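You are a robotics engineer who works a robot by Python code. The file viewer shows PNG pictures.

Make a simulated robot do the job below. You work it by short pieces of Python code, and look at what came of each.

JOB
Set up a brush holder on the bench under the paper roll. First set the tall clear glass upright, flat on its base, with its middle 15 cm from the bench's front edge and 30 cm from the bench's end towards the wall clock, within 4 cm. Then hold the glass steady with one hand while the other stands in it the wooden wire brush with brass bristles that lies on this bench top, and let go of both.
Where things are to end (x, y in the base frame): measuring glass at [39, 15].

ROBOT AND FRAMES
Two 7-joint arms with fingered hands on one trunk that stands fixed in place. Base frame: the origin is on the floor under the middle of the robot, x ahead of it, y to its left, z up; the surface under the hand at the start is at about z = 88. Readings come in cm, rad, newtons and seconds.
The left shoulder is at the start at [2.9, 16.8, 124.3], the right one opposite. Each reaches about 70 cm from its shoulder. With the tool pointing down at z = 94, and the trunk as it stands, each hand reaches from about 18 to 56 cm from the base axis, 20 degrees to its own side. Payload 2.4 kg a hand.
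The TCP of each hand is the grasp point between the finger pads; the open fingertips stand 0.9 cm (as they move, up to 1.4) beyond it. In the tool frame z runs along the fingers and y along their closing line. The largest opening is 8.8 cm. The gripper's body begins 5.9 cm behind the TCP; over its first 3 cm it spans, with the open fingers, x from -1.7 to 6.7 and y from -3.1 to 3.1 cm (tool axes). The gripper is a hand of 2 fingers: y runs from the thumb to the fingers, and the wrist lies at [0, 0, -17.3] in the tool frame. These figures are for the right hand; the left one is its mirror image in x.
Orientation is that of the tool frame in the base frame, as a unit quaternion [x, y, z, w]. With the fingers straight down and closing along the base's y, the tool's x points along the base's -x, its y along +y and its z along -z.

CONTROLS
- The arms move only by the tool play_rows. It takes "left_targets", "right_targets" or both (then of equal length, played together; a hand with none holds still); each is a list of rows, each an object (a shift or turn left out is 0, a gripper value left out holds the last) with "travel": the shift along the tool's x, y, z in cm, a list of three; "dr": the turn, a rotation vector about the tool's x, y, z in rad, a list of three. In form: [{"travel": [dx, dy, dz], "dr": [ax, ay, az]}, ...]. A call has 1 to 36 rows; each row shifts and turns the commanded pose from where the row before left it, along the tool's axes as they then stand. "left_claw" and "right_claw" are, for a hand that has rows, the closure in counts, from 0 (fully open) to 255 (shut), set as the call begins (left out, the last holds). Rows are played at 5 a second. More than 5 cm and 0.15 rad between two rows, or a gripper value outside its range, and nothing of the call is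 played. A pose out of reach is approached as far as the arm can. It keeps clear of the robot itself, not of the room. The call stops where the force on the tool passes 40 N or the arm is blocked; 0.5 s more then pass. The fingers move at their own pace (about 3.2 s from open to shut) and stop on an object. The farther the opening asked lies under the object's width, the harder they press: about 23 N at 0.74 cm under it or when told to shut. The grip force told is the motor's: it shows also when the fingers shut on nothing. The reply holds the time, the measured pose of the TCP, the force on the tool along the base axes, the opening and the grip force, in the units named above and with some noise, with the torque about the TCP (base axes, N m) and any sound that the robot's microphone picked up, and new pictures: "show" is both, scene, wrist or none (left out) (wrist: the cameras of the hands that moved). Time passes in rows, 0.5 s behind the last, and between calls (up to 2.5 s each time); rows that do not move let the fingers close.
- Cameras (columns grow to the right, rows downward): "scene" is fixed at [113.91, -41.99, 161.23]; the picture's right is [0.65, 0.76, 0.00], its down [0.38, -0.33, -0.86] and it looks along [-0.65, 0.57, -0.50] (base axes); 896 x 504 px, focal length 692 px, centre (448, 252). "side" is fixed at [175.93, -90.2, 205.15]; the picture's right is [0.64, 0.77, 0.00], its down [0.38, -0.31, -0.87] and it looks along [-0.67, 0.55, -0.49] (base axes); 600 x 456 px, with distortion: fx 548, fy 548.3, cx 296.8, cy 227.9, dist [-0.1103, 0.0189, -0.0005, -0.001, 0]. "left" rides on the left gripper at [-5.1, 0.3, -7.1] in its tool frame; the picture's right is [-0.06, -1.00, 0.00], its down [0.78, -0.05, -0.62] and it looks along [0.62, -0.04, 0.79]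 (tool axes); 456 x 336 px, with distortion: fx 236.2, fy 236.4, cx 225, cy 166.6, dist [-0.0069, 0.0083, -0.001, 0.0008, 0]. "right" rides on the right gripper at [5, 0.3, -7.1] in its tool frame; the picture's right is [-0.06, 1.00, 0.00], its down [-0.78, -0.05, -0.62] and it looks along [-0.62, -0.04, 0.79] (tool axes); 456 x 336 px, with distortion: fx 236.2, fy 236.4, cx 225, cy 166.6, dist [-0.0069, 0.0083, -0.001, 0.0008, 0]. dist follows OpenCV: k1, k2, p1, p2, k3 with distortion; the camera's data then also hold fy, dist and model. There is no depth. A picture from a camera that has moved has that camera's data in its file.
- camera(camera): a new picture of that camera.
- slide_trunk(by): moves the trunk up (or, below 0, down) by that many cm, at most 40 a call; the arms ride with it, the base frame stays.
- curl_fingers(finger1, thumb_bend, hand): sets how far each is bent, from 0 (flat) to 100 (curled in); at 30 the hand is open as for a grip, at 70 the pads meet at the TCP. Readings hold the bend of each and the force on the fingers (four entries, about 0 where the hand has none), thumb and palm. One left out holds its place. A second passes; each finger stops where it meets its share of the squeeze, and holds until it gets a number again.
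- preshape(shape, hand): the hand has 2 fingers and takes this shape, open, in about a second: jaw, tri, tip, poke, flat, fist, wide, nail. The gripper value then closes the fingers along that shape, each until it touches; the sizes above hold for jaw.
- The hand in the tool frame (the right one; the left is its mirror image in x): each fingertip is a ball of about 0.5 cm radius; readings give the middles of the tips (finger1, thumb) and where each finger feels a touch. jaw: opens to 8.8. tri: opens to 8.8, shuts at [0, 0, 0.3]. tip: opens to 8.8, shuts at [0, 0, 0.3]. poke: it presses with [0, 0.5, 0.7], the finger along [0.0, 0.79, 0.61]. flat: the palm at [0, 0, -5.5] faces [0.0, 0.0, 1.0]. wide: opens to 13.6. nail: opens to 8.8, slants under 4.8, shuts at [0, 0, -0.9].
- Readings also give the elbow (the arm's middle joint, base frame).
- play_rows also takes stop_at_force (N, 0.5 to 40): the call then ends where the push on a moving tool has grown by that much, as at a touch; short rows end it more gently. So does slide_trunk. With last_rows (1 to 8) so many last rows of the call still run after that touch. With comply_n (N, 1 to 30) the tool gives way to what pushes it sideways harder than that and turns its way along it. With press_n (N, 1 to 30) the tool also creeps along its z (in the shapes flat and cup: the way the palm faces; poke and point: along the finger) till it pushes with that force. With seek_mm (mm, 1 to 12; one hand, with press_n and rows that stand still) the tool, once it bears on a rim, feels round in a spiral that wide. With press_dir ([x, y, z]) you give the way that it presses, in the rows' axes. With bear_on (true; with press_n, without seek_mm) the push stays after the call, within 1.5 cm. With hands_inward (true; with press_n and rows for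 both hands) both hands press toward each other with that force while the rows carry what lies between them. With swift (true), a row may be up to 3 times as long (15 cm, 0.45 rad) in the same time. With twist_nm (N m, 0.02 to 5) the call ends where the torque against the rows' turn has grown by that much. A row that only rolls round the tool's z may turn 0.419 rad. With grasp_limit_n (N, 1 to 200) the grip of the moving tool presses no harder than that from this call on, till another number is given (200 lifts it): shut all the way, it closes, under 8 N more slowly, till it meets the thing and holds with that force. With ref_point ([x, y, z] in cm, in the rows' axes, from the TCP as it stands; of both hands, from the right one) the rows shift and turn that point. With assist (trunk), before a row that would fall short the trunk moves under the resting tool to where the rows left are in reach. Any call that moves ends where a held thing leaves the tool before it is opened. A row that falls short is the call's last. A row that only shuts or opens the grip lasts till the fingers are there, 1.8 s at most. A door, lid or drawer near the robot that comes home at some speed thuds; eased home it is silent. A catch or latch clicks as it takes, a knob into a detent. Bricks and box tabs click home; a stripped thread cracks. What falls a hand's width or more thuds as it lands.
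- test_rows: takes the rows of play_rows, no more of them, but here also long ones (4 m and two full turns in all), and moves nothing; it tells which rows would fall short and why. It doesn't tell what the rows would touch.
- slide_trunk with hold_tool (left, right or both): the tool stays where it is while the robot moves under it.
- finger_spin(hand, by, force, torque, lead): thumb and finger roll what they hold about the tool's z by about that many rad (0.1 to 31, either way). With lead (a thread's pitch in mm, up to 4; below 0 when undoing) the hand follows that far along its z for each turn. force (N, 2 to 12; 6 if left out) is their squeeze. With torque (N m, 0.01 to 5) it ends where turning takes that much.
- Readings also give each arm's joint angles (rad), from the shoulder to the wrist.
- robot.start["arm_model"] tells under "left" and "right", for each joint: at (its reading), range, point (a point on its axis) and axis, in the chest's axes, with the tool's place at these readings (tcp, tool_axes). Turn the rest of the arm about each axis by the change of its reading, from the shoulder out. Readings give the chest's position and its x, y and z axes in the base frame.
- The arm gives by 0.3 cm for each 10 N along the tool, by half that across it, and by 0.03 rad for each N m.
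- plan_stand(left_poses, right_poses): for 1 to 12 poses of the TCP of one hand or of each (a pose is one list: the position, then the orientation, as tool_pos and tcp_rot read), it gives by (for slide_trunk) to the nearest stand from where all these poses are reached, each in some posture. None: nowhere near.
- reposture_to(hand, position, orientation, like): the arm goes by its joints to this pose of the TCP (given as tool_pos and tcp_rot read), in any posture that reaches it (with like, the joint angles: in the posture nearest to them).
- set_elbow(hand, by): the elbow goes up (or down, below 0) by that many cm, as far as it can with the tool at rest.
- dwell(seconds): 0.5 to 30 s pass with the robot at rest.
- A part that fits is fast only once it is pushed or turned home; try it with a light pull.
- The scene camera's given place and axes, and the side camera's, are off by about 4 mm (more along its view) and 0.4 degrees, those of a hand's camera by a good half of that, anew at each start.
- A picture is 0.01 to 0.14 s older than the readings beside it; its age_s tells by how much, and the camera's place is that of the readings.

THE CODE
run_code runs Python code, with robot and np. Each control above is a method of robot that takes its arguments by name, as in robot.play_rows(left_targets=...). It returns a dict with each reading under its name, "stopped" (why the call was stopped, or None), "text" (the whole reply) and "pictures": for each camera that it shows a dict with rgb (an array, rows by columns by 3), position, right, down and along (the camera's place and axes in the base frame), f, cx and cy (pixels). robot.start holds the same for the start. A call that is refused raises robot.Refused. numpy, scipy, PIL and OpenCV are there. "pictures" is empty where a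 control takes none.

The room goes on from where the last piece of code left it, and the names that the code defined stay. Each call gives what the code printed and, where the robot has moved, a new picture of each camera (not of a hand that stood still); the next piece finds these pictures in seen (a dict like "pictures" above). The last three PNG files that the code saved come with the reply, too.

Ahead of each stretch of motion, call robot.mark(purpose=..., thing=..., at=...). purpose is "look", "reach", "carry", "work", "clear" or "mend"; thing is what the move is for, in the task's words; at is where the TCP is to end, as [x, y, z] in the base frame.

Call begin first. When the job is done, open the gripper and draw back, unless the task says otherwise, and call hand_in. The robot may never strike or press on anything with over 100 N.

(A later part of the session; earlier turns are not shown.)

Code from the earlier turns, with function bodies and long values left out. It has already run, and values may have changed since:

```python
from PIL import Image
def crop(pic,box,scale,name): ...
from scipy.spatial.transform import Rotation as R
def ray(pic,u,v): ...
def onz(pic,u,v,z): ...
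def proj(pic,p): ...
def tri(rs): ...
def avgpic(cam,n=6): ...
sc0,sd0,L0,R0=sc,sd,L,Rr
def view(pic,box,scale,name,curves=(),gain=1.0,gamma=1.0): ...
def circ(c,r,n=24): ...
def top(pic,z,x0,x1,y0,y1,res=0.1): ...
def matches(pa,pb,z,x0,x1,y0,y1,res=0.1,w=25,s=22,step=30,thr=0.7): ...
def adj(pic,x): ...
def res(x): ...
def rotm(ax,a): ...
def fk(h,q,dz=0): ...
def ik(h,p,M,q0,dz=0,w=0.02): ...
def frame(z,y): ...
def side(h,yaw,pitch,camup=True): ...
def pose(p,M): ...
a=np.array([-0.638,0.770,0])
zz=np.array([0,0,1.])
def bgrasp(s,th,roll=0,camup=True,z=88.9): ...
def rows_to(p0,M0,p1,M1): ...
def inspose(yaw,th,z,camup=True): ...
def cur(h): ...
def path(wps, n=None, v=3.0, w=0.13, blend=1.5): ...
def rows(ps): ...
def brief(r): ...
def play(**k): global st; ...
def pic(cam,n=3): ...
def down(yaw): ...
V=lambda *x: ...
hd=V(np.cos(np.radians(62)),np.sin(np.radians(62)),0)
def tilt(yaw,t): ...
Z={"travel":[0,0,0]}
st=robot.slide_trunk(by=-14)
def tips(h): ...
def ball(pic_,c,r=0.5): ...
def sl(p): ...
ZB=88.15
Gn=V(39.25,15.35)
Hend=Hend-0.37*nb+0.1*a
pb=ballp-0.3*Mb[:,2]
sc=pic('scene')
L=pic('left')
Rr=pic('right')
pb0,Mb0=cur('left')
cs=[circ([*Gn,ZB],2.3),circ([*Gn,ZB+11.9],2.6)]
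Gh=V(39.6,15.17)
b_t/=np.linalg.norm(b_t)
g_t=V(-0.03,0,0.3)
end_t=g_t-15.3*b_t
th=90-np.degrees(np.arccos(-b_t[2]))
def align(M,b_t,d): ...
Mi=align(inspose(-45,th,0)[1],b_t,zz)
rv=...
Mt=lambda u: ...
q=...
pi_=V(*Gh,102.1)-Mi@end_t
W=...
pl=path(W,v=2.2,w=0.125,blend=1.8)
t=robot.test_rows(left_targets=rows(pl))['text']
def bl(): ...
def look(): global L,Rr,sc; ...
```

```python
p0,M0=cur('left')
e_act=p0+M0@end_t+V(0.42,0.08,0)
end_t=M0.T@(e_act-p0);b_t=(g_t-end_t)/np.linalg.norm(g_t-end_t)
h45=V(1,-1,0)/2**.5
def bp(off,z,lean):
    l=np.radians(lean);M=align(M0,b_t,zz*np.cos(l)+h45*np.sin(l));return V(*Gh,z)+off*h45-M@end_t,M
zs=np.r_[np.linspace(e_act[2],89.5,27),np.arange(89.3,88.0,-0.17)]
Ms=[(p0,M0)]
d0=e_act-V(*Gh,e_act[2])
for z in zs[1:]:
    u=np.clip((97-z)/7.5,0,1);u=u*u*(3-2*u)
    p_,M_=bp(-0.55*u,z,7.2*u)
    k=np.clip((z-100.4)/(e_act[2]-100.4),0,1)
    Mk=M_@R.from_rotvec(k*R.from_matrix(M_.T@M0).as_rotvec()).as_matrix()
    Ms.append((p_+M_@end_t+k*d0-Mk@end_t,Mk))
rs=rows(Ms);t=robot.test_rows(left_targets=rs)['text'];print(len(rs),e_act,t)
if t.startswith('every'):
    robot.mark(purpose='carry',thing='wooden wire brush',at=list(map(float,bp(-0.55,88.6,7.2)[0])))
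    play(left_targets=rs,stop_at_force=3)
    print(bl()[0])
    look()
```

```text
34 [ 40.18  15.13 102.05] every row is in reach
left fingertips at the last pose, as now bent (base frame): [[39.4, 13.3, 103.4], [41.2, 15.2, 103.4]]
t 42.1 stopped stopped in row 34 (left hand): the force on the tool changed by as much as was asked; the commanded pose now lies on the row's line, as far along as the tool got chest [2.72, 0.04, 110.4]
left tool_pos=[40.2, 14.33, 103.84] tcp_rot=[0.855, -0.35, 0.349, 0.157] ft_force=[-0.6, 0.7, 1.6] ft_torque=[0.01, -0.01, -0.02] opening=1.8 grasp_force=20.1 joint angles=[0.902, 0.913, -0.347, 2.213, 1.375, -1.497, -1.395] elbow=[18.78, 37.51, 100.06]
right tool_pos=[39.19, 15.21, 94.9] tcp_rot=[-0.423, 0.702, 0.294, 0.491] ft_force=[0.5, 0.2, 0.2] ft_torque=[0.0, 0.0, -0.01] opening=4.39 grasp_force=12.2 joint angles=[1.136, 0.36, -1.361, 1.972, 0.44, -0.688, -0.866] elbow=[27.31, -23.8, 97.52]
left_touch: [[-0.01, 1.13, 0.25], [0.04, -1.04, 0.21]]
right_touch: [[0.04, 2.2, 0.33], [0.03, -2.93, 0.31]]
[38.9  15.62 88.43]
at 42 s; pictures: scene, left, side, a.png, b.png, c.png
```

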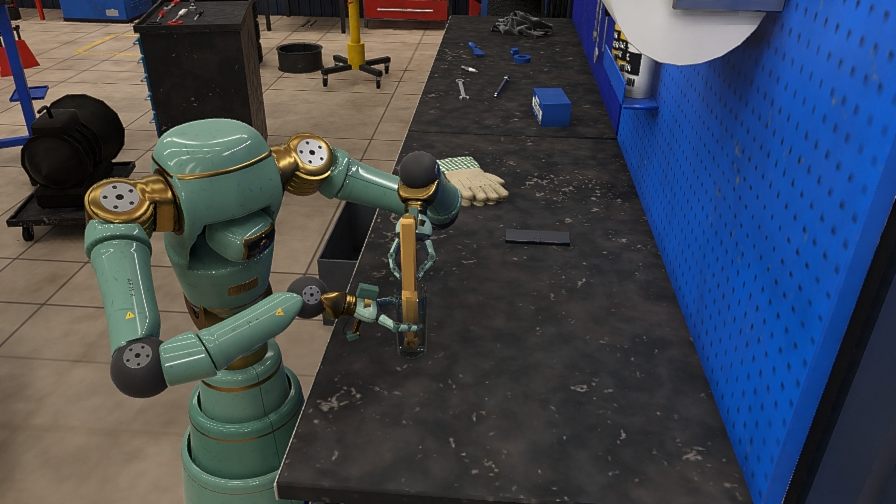

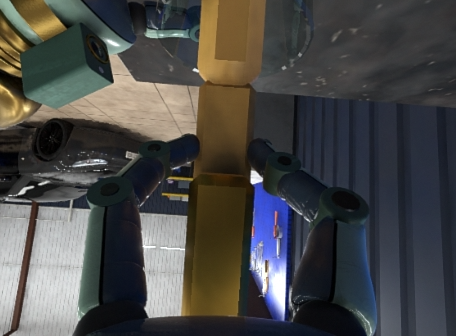

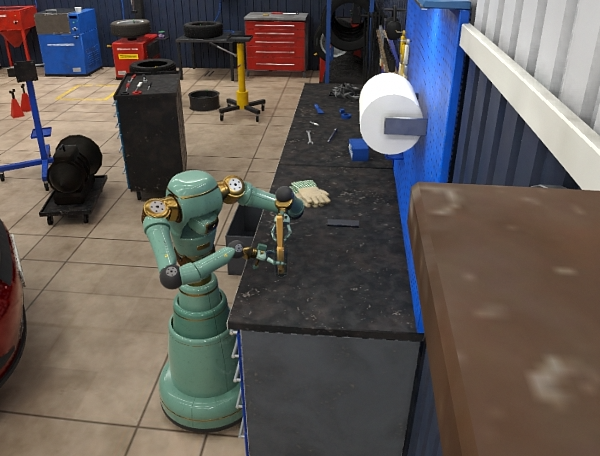

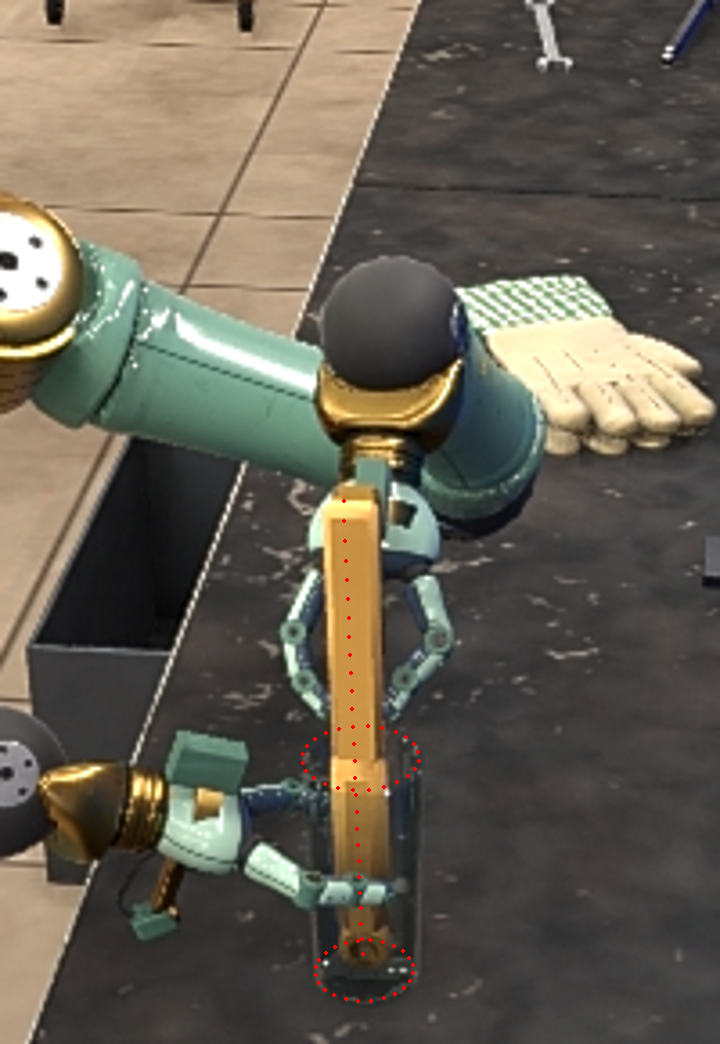

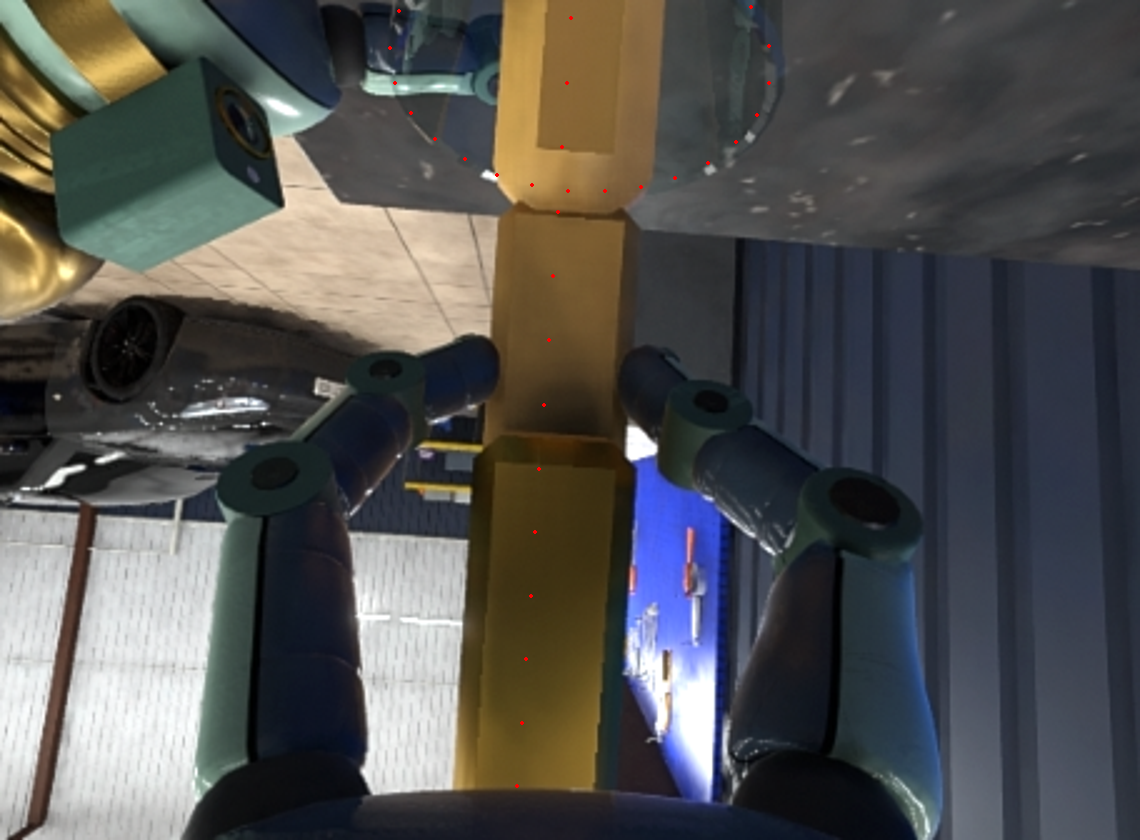

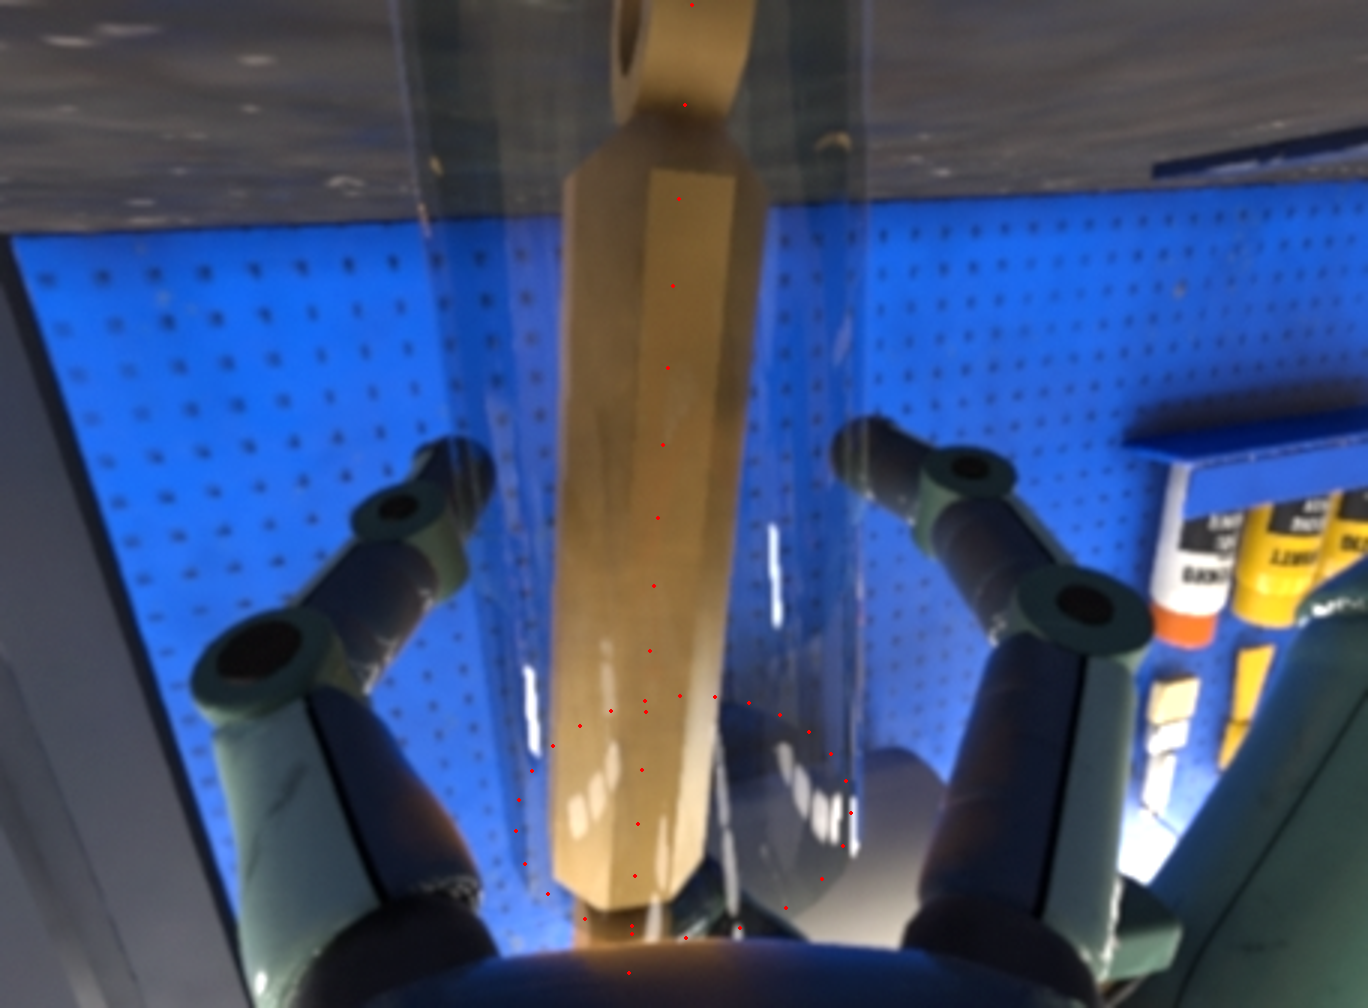

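```python
p0,M0=cur('left');p1=p0-11*h45+V(0,0,5)
robot.mark(purpose='clear',thing='wooden wire brush',at=list(map(float,p1)))
rs=rows(path([(p0,M0),(p1,M0)],v=2.2))
t=robot.test_rows(left_targets=rs)['text'];print(t)
if t.startswith('every'):
    play(left_targets=[Z],left_claw=85)
    if st['left_opening']>5: play(left_targets=rs)
bl=lambda:[V(0,0,0)]
look()
```

```text
every row is in reach
left fingertips at the last pose, as now bent (base frame): [[31.6, 21.1, 108.5], [33.4, 23.0, 108.5]]
t 43.5 stopped None chest [2.73, 0.04, 110.4]
left tool_pos=[40.2, 14.32, 103.83] tcp_rot=[0.855, -0.349, 0.349, 0.156] ft_force=[0.1, -1.2, 0.2] ft_torque=[0.0, 0.01, 0.02] opening=5.84 grasp_force=0.1 joint angles=[0.902, 0.913, -0.347, 2.213, 1.375, -1.497, -1.395] elbow=[18.78, 37.51, 100.06]
right tool_pos=[39.19, 15.22, 94.9] tcp_rot=[-0.423, 0.702, 0.294, 0.491] ft_force=[1.2, -0.5, 0.7] ft_torque=[0.0, -0.02, 0.02] opening=4.39 grasp_force=12.5 joint angles=[1.136, 0.36, -1.361, 1.972, 0.438, -0.688, -0.866] elbow=[27.31, -23.8, 97.52]
right_touch: [[-0.03, 2.11, 0.25], [0.02, -2.89, 0.32]]
t 45.5 stopped None chest [2.71, 0.07, 110.49]
left tool_pos=[32.32, 22.09, 108.68] tcp_rot=[0.855, -0.35, 0.35, 0.155] ft_force=[-0.5, 0.5, -1.2] ft_torque=[-0.02, 0.02, -0.03] opening=5.88 grasp_force=0.1 joint angles=[0.503, 1.199, 0.318, 2.309, 1.791, -1.56, -1.499] elbow=[10.6, 42.32, 103.03]
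right tool_pos=[39.18, 15.22, 94.9] tcp_rot=[-0.423, 0.702, 0.294, 0.491] ft_force=[-0.2, 1.3, -0.7] ft_torque=[0.01, -0.03, 0.0] opening=4.39 grasp_force=12.3 joint angles=[1.136, 0.361, -1.361, 1.97, 0.44, -0.686, -0.866] elbow=[27.31, -23.8, 97.52]
right_touch: [[0.02, 2.13, 0.33], [0.06, -2.9, 0.25]]
at 46 s; pictures: scene, left, side, a.png, b.png, c.png
```

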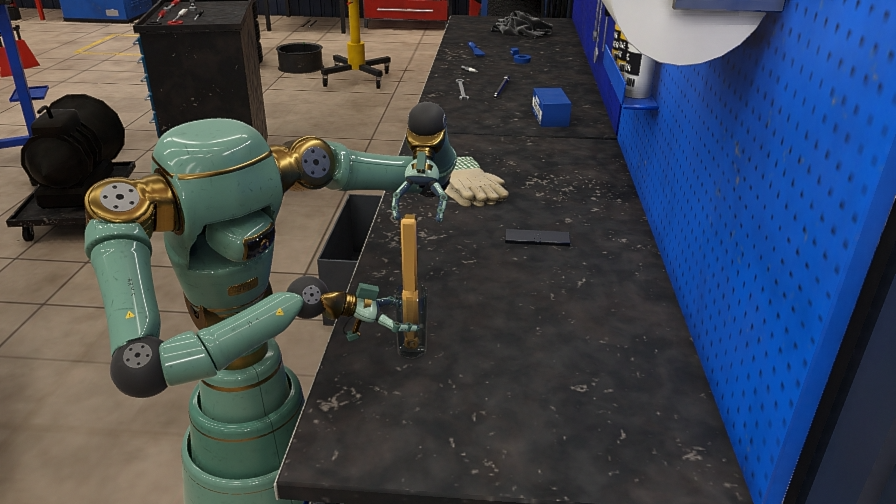

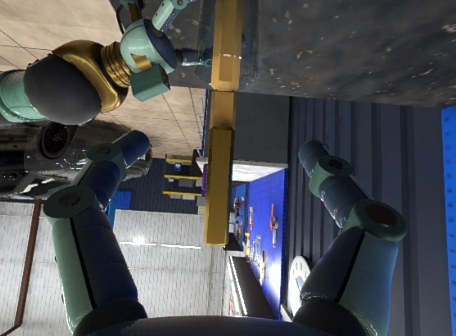

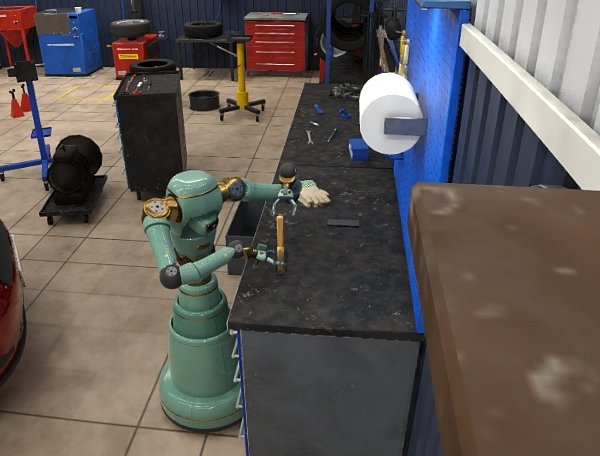

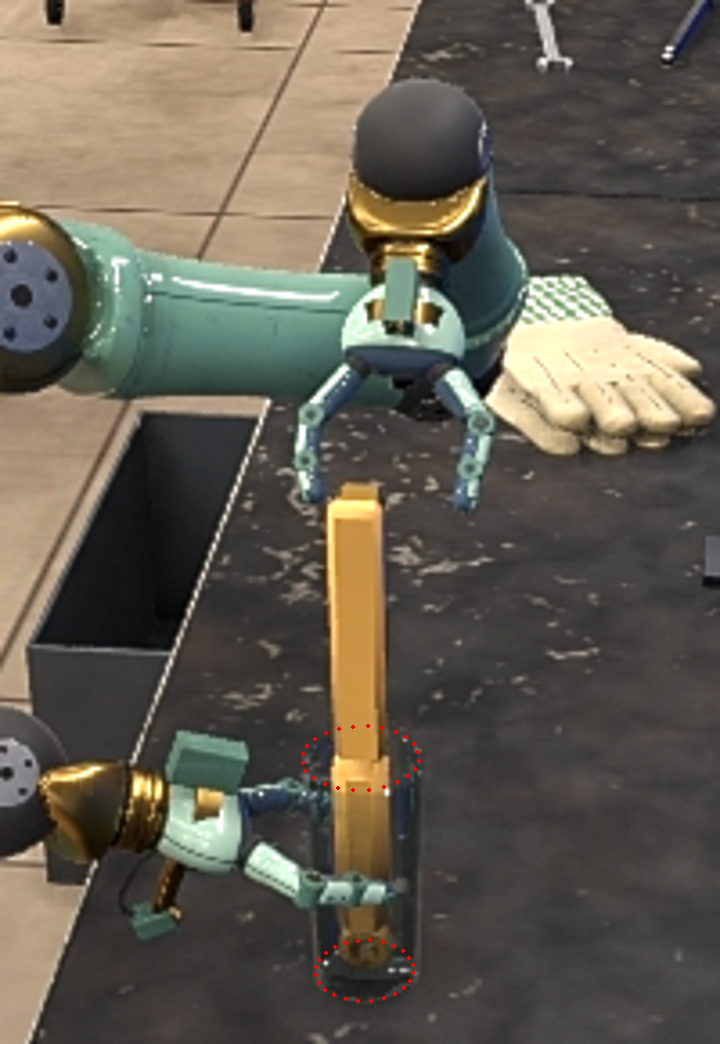

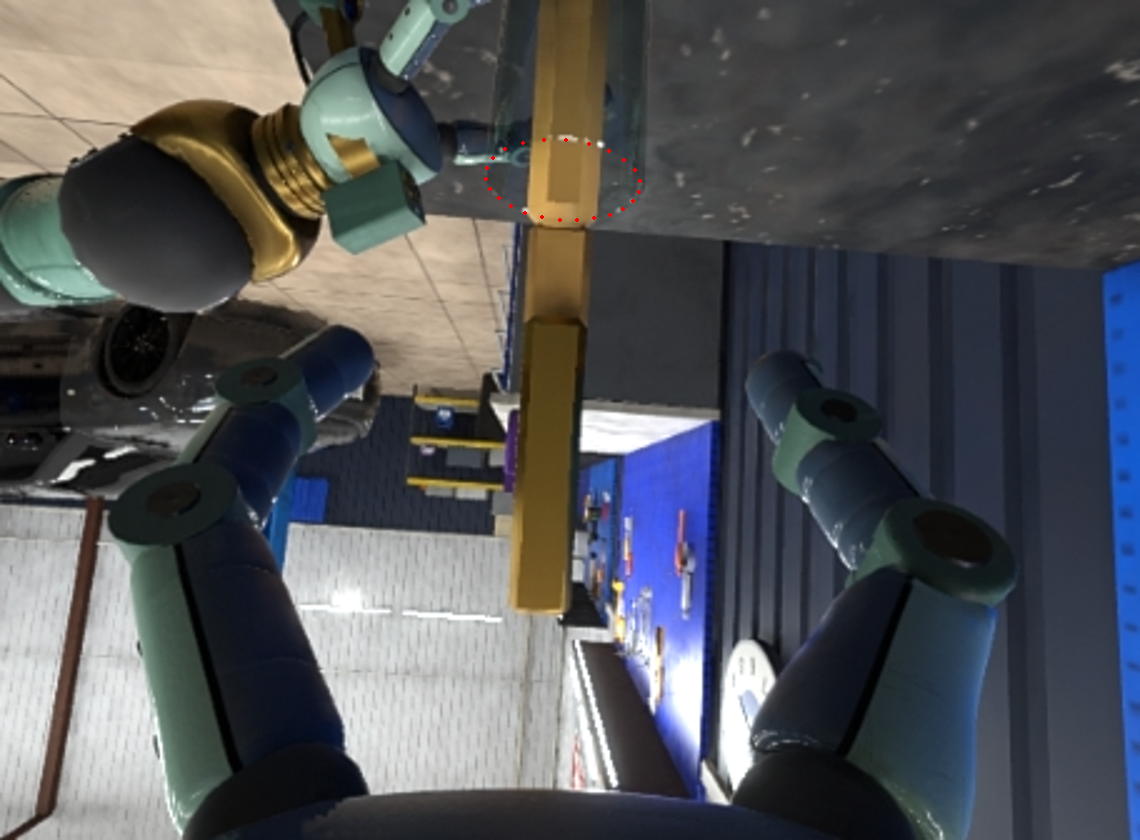

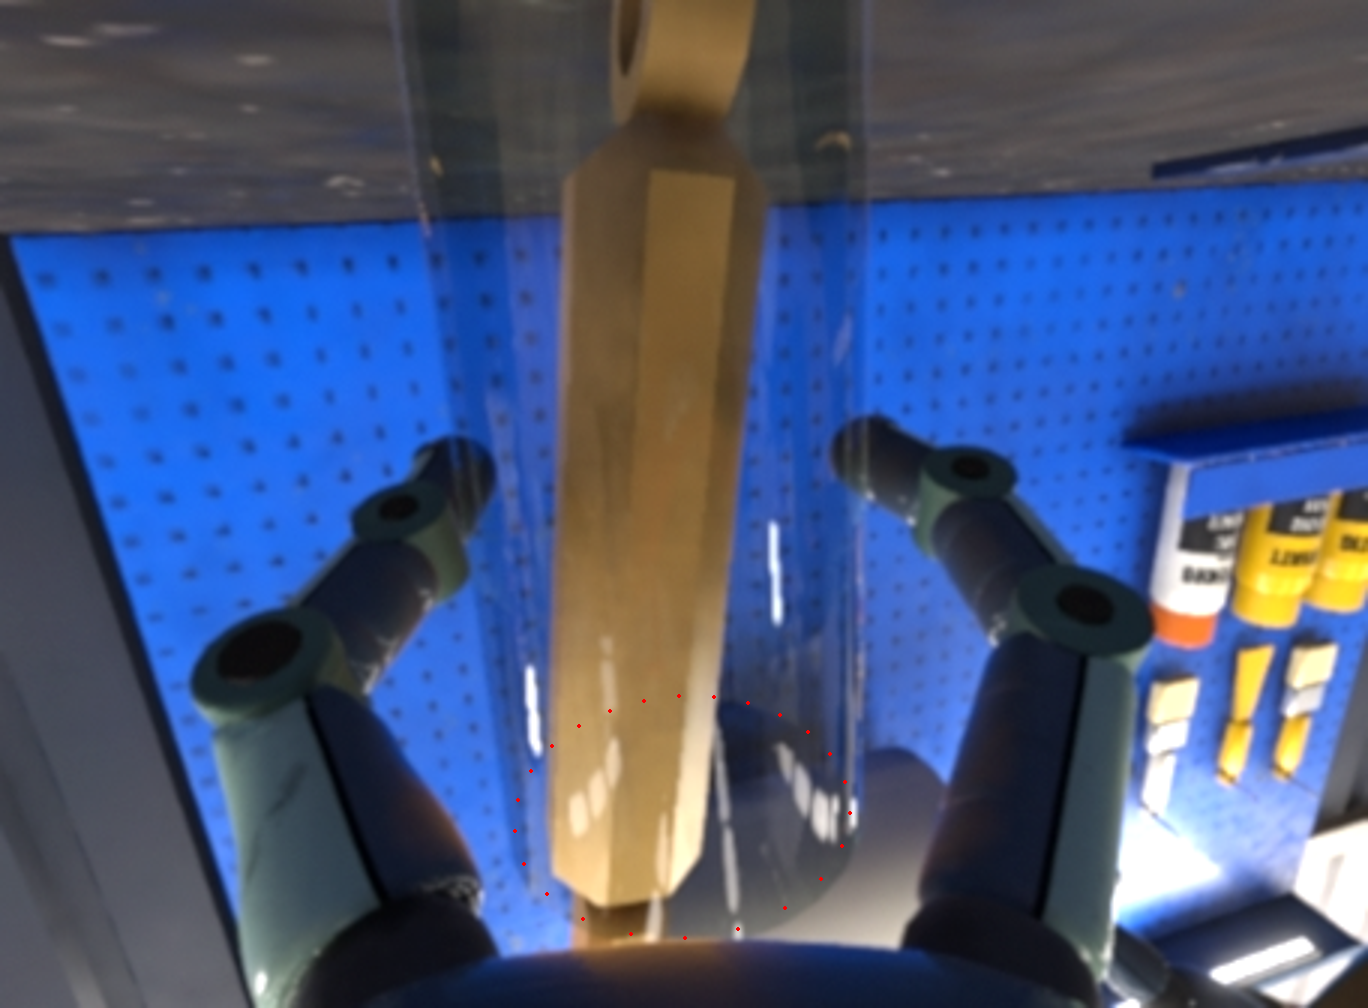

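```python
p0,M0=cur('right');p1=p0-14*hd+V(0,0,5)
q0,N0=cur('left');q1=q0+V(-1.5,5,1.5)
robot.mark(purpose='clear',thing='tall clear glass',at=list(map(float,p1)))
rr=rows(path([(p0,M0),(p1,M0)],n=10));rl=rows(path([(q0,N0),(q1,N0)],n=10))
t=robot.test_rows(right_targets=rr,left_targets=rl)['text'];print(t)
if t.startswith('every'):
    play(right_targets=[Z],right_claw=0)
    if st['right_opening']>8: play(right_targets=rr,left_targets=rl,left_claw=0)
look()
d=np.abs(sc['rgb'].astype(int)-sc0['rgb'].astype(int));Image.fromarray(np.clip(d*5,0,255).astype(np.uint8)).save('b.png')
c=V(50.65,-16.2);e=V(-0.705,0.710);n_=V(0.710,0.705);print('from end',(Gh-c)@e,'from front',(Gh-c)@n_)
```

```text
every row is in reach
left fingertips at the last pose, as now bent (base frame): [[28.7, 24.5, 110.0], [33.5, 29.5, 109.9]]
right fingertips at the last pose, as now bent (base frame): [[30.6, 4.2, 99.8], [35.5, 1.6, 99.8]]
t 46.7 stopped None chest [2.71, 0.06, 110.49]
left tool_pos=[32.34, 22.09, 108.66] tcp_rot=[0.855, -0.349, 0.35, 0.156] ft_force=[0.1, 0.5, 0.2] ft_torque=[0.0, 0.03, -0.05] opening=5.88 grasp_force=0.1 joint angles=[0.503, 1.197, 0.318, 2.309, 1.791, -1.56, -1.501] elbow=[10.6, 42.32, 103.03]
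right tool_pos=[39.18, 15.22, 94.91] tcp_rot=[-0.423, 0.702, 0.294, 0.491] ft_force=[0.1, 1.0, 0.3] ft_torque=[0.02, 0.01, 0.02] opening=8.8 grasp_force=0.1 joint angles=[1.136, 0.361, -1.361, 1.97, 0.44, -0.686, -0.866] elbow=[27.31, -23.8, 97.52]
t 49.0 stopped None chest [2.87, 0.04, 110.41]
left tool_pos=[30.84, 27.18, 110.17] tcp_rot=[0.855, -0.35, 0.35, 0.156] ft_force=[-0.2, -0.1, -0.2] ft_torque=[-0.01, 0.0, -0.01] opening=8.69 grasp_force=0.0 joint angles=[0.414, 1.136, 0.583, 2.19, 1.862, -1.768, -1.628] elbow=[9.69, 42.16, 101.54]
right tool_pos=[32.72, 3.0, 99.97] tcp_rot=[-0.422, 0.702, 0.295, 0.492] ft_force=[0.0, -0.1, 0.1] ft_torque=[-0.01, 0.02, 0.0] opening=8.78 grasp_force=0.1 joint angles=[1.169, 0.885, -1.267, 2.508, 0.6, -0.71, -0.826] elbow=[21.53, -36.22, 101.85]
from end 30.062949999999994 from front 14.270349999999999
at 49 s; pictures: scene, right, left, side, a.png, c.png, b.png
```

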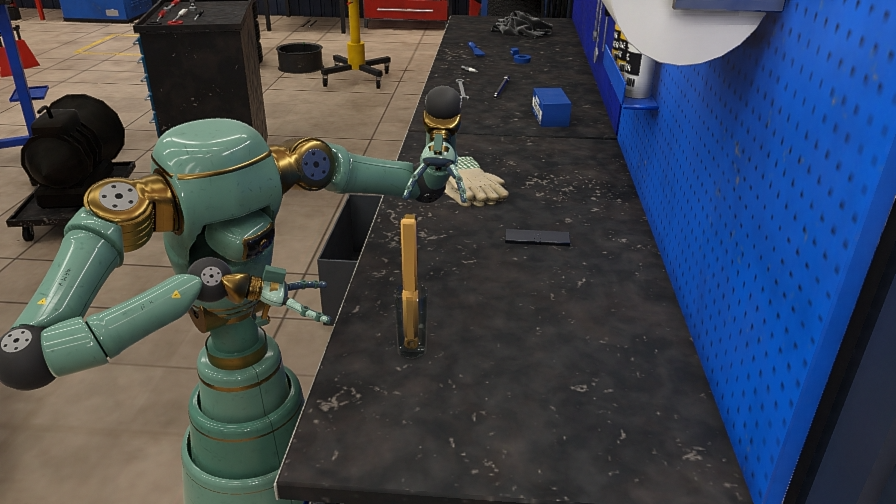

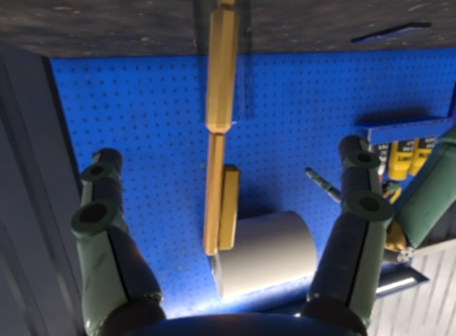

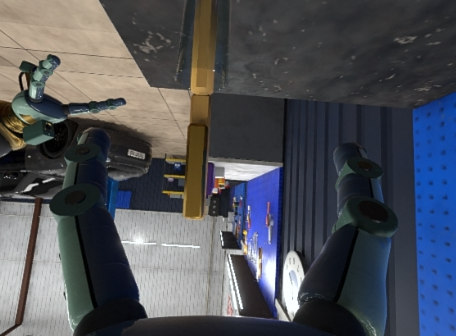

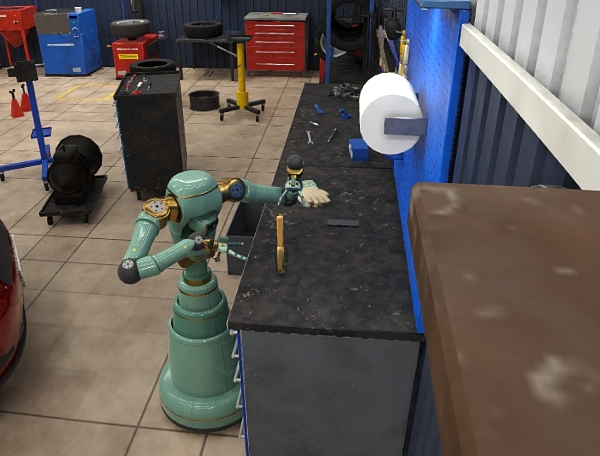

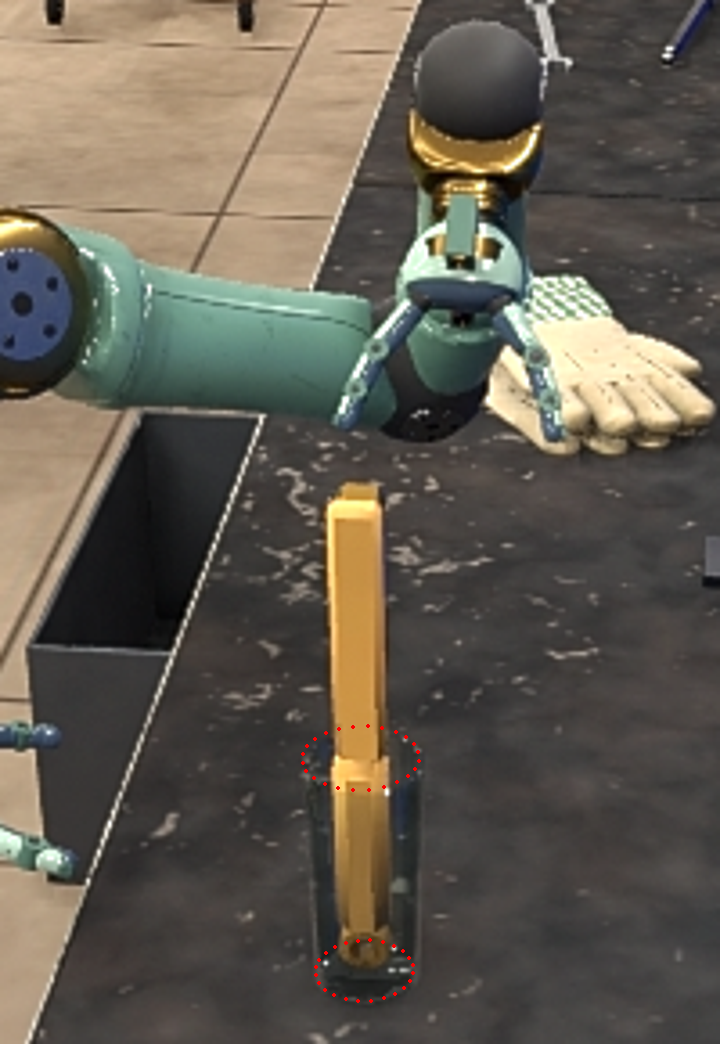

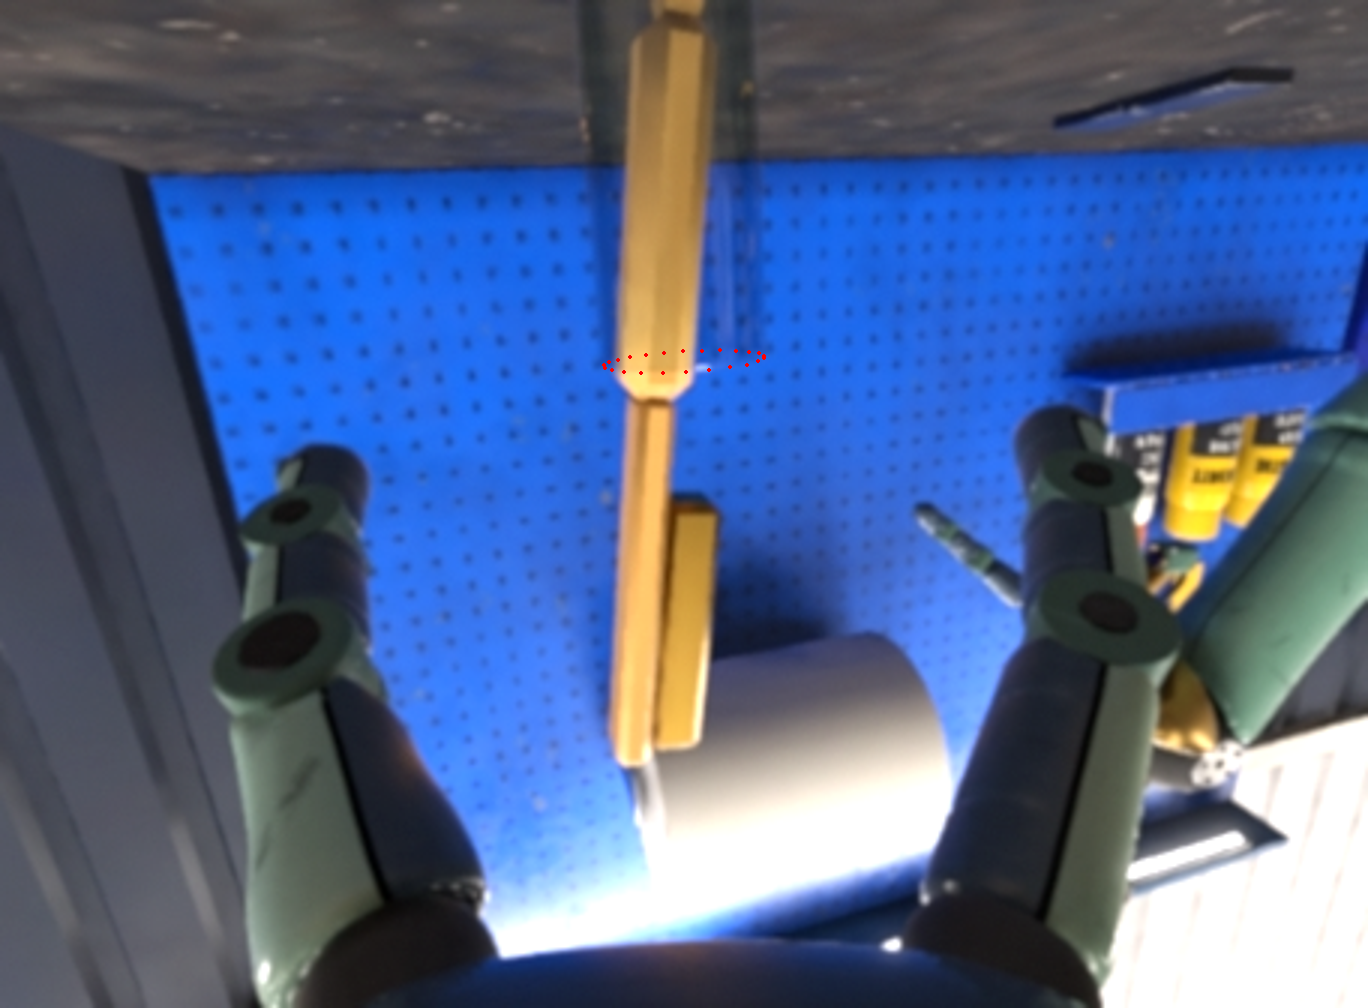

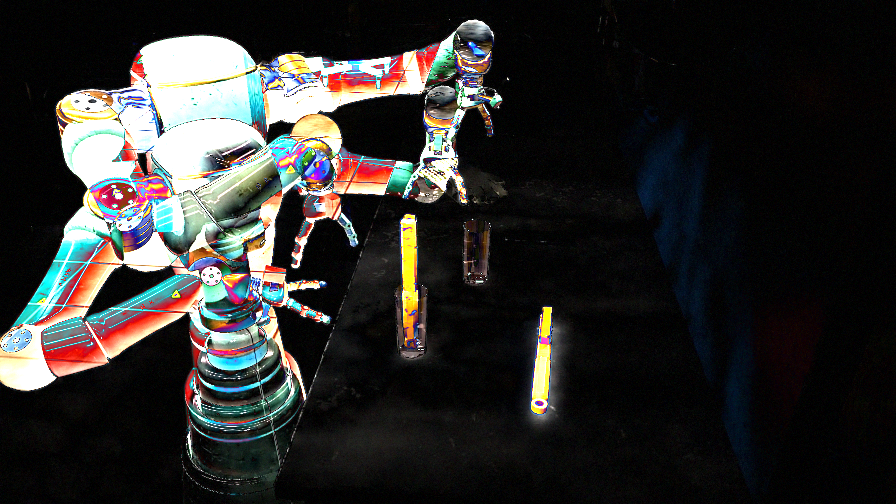

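Request:
hand_in()

```text
Handed in.
```

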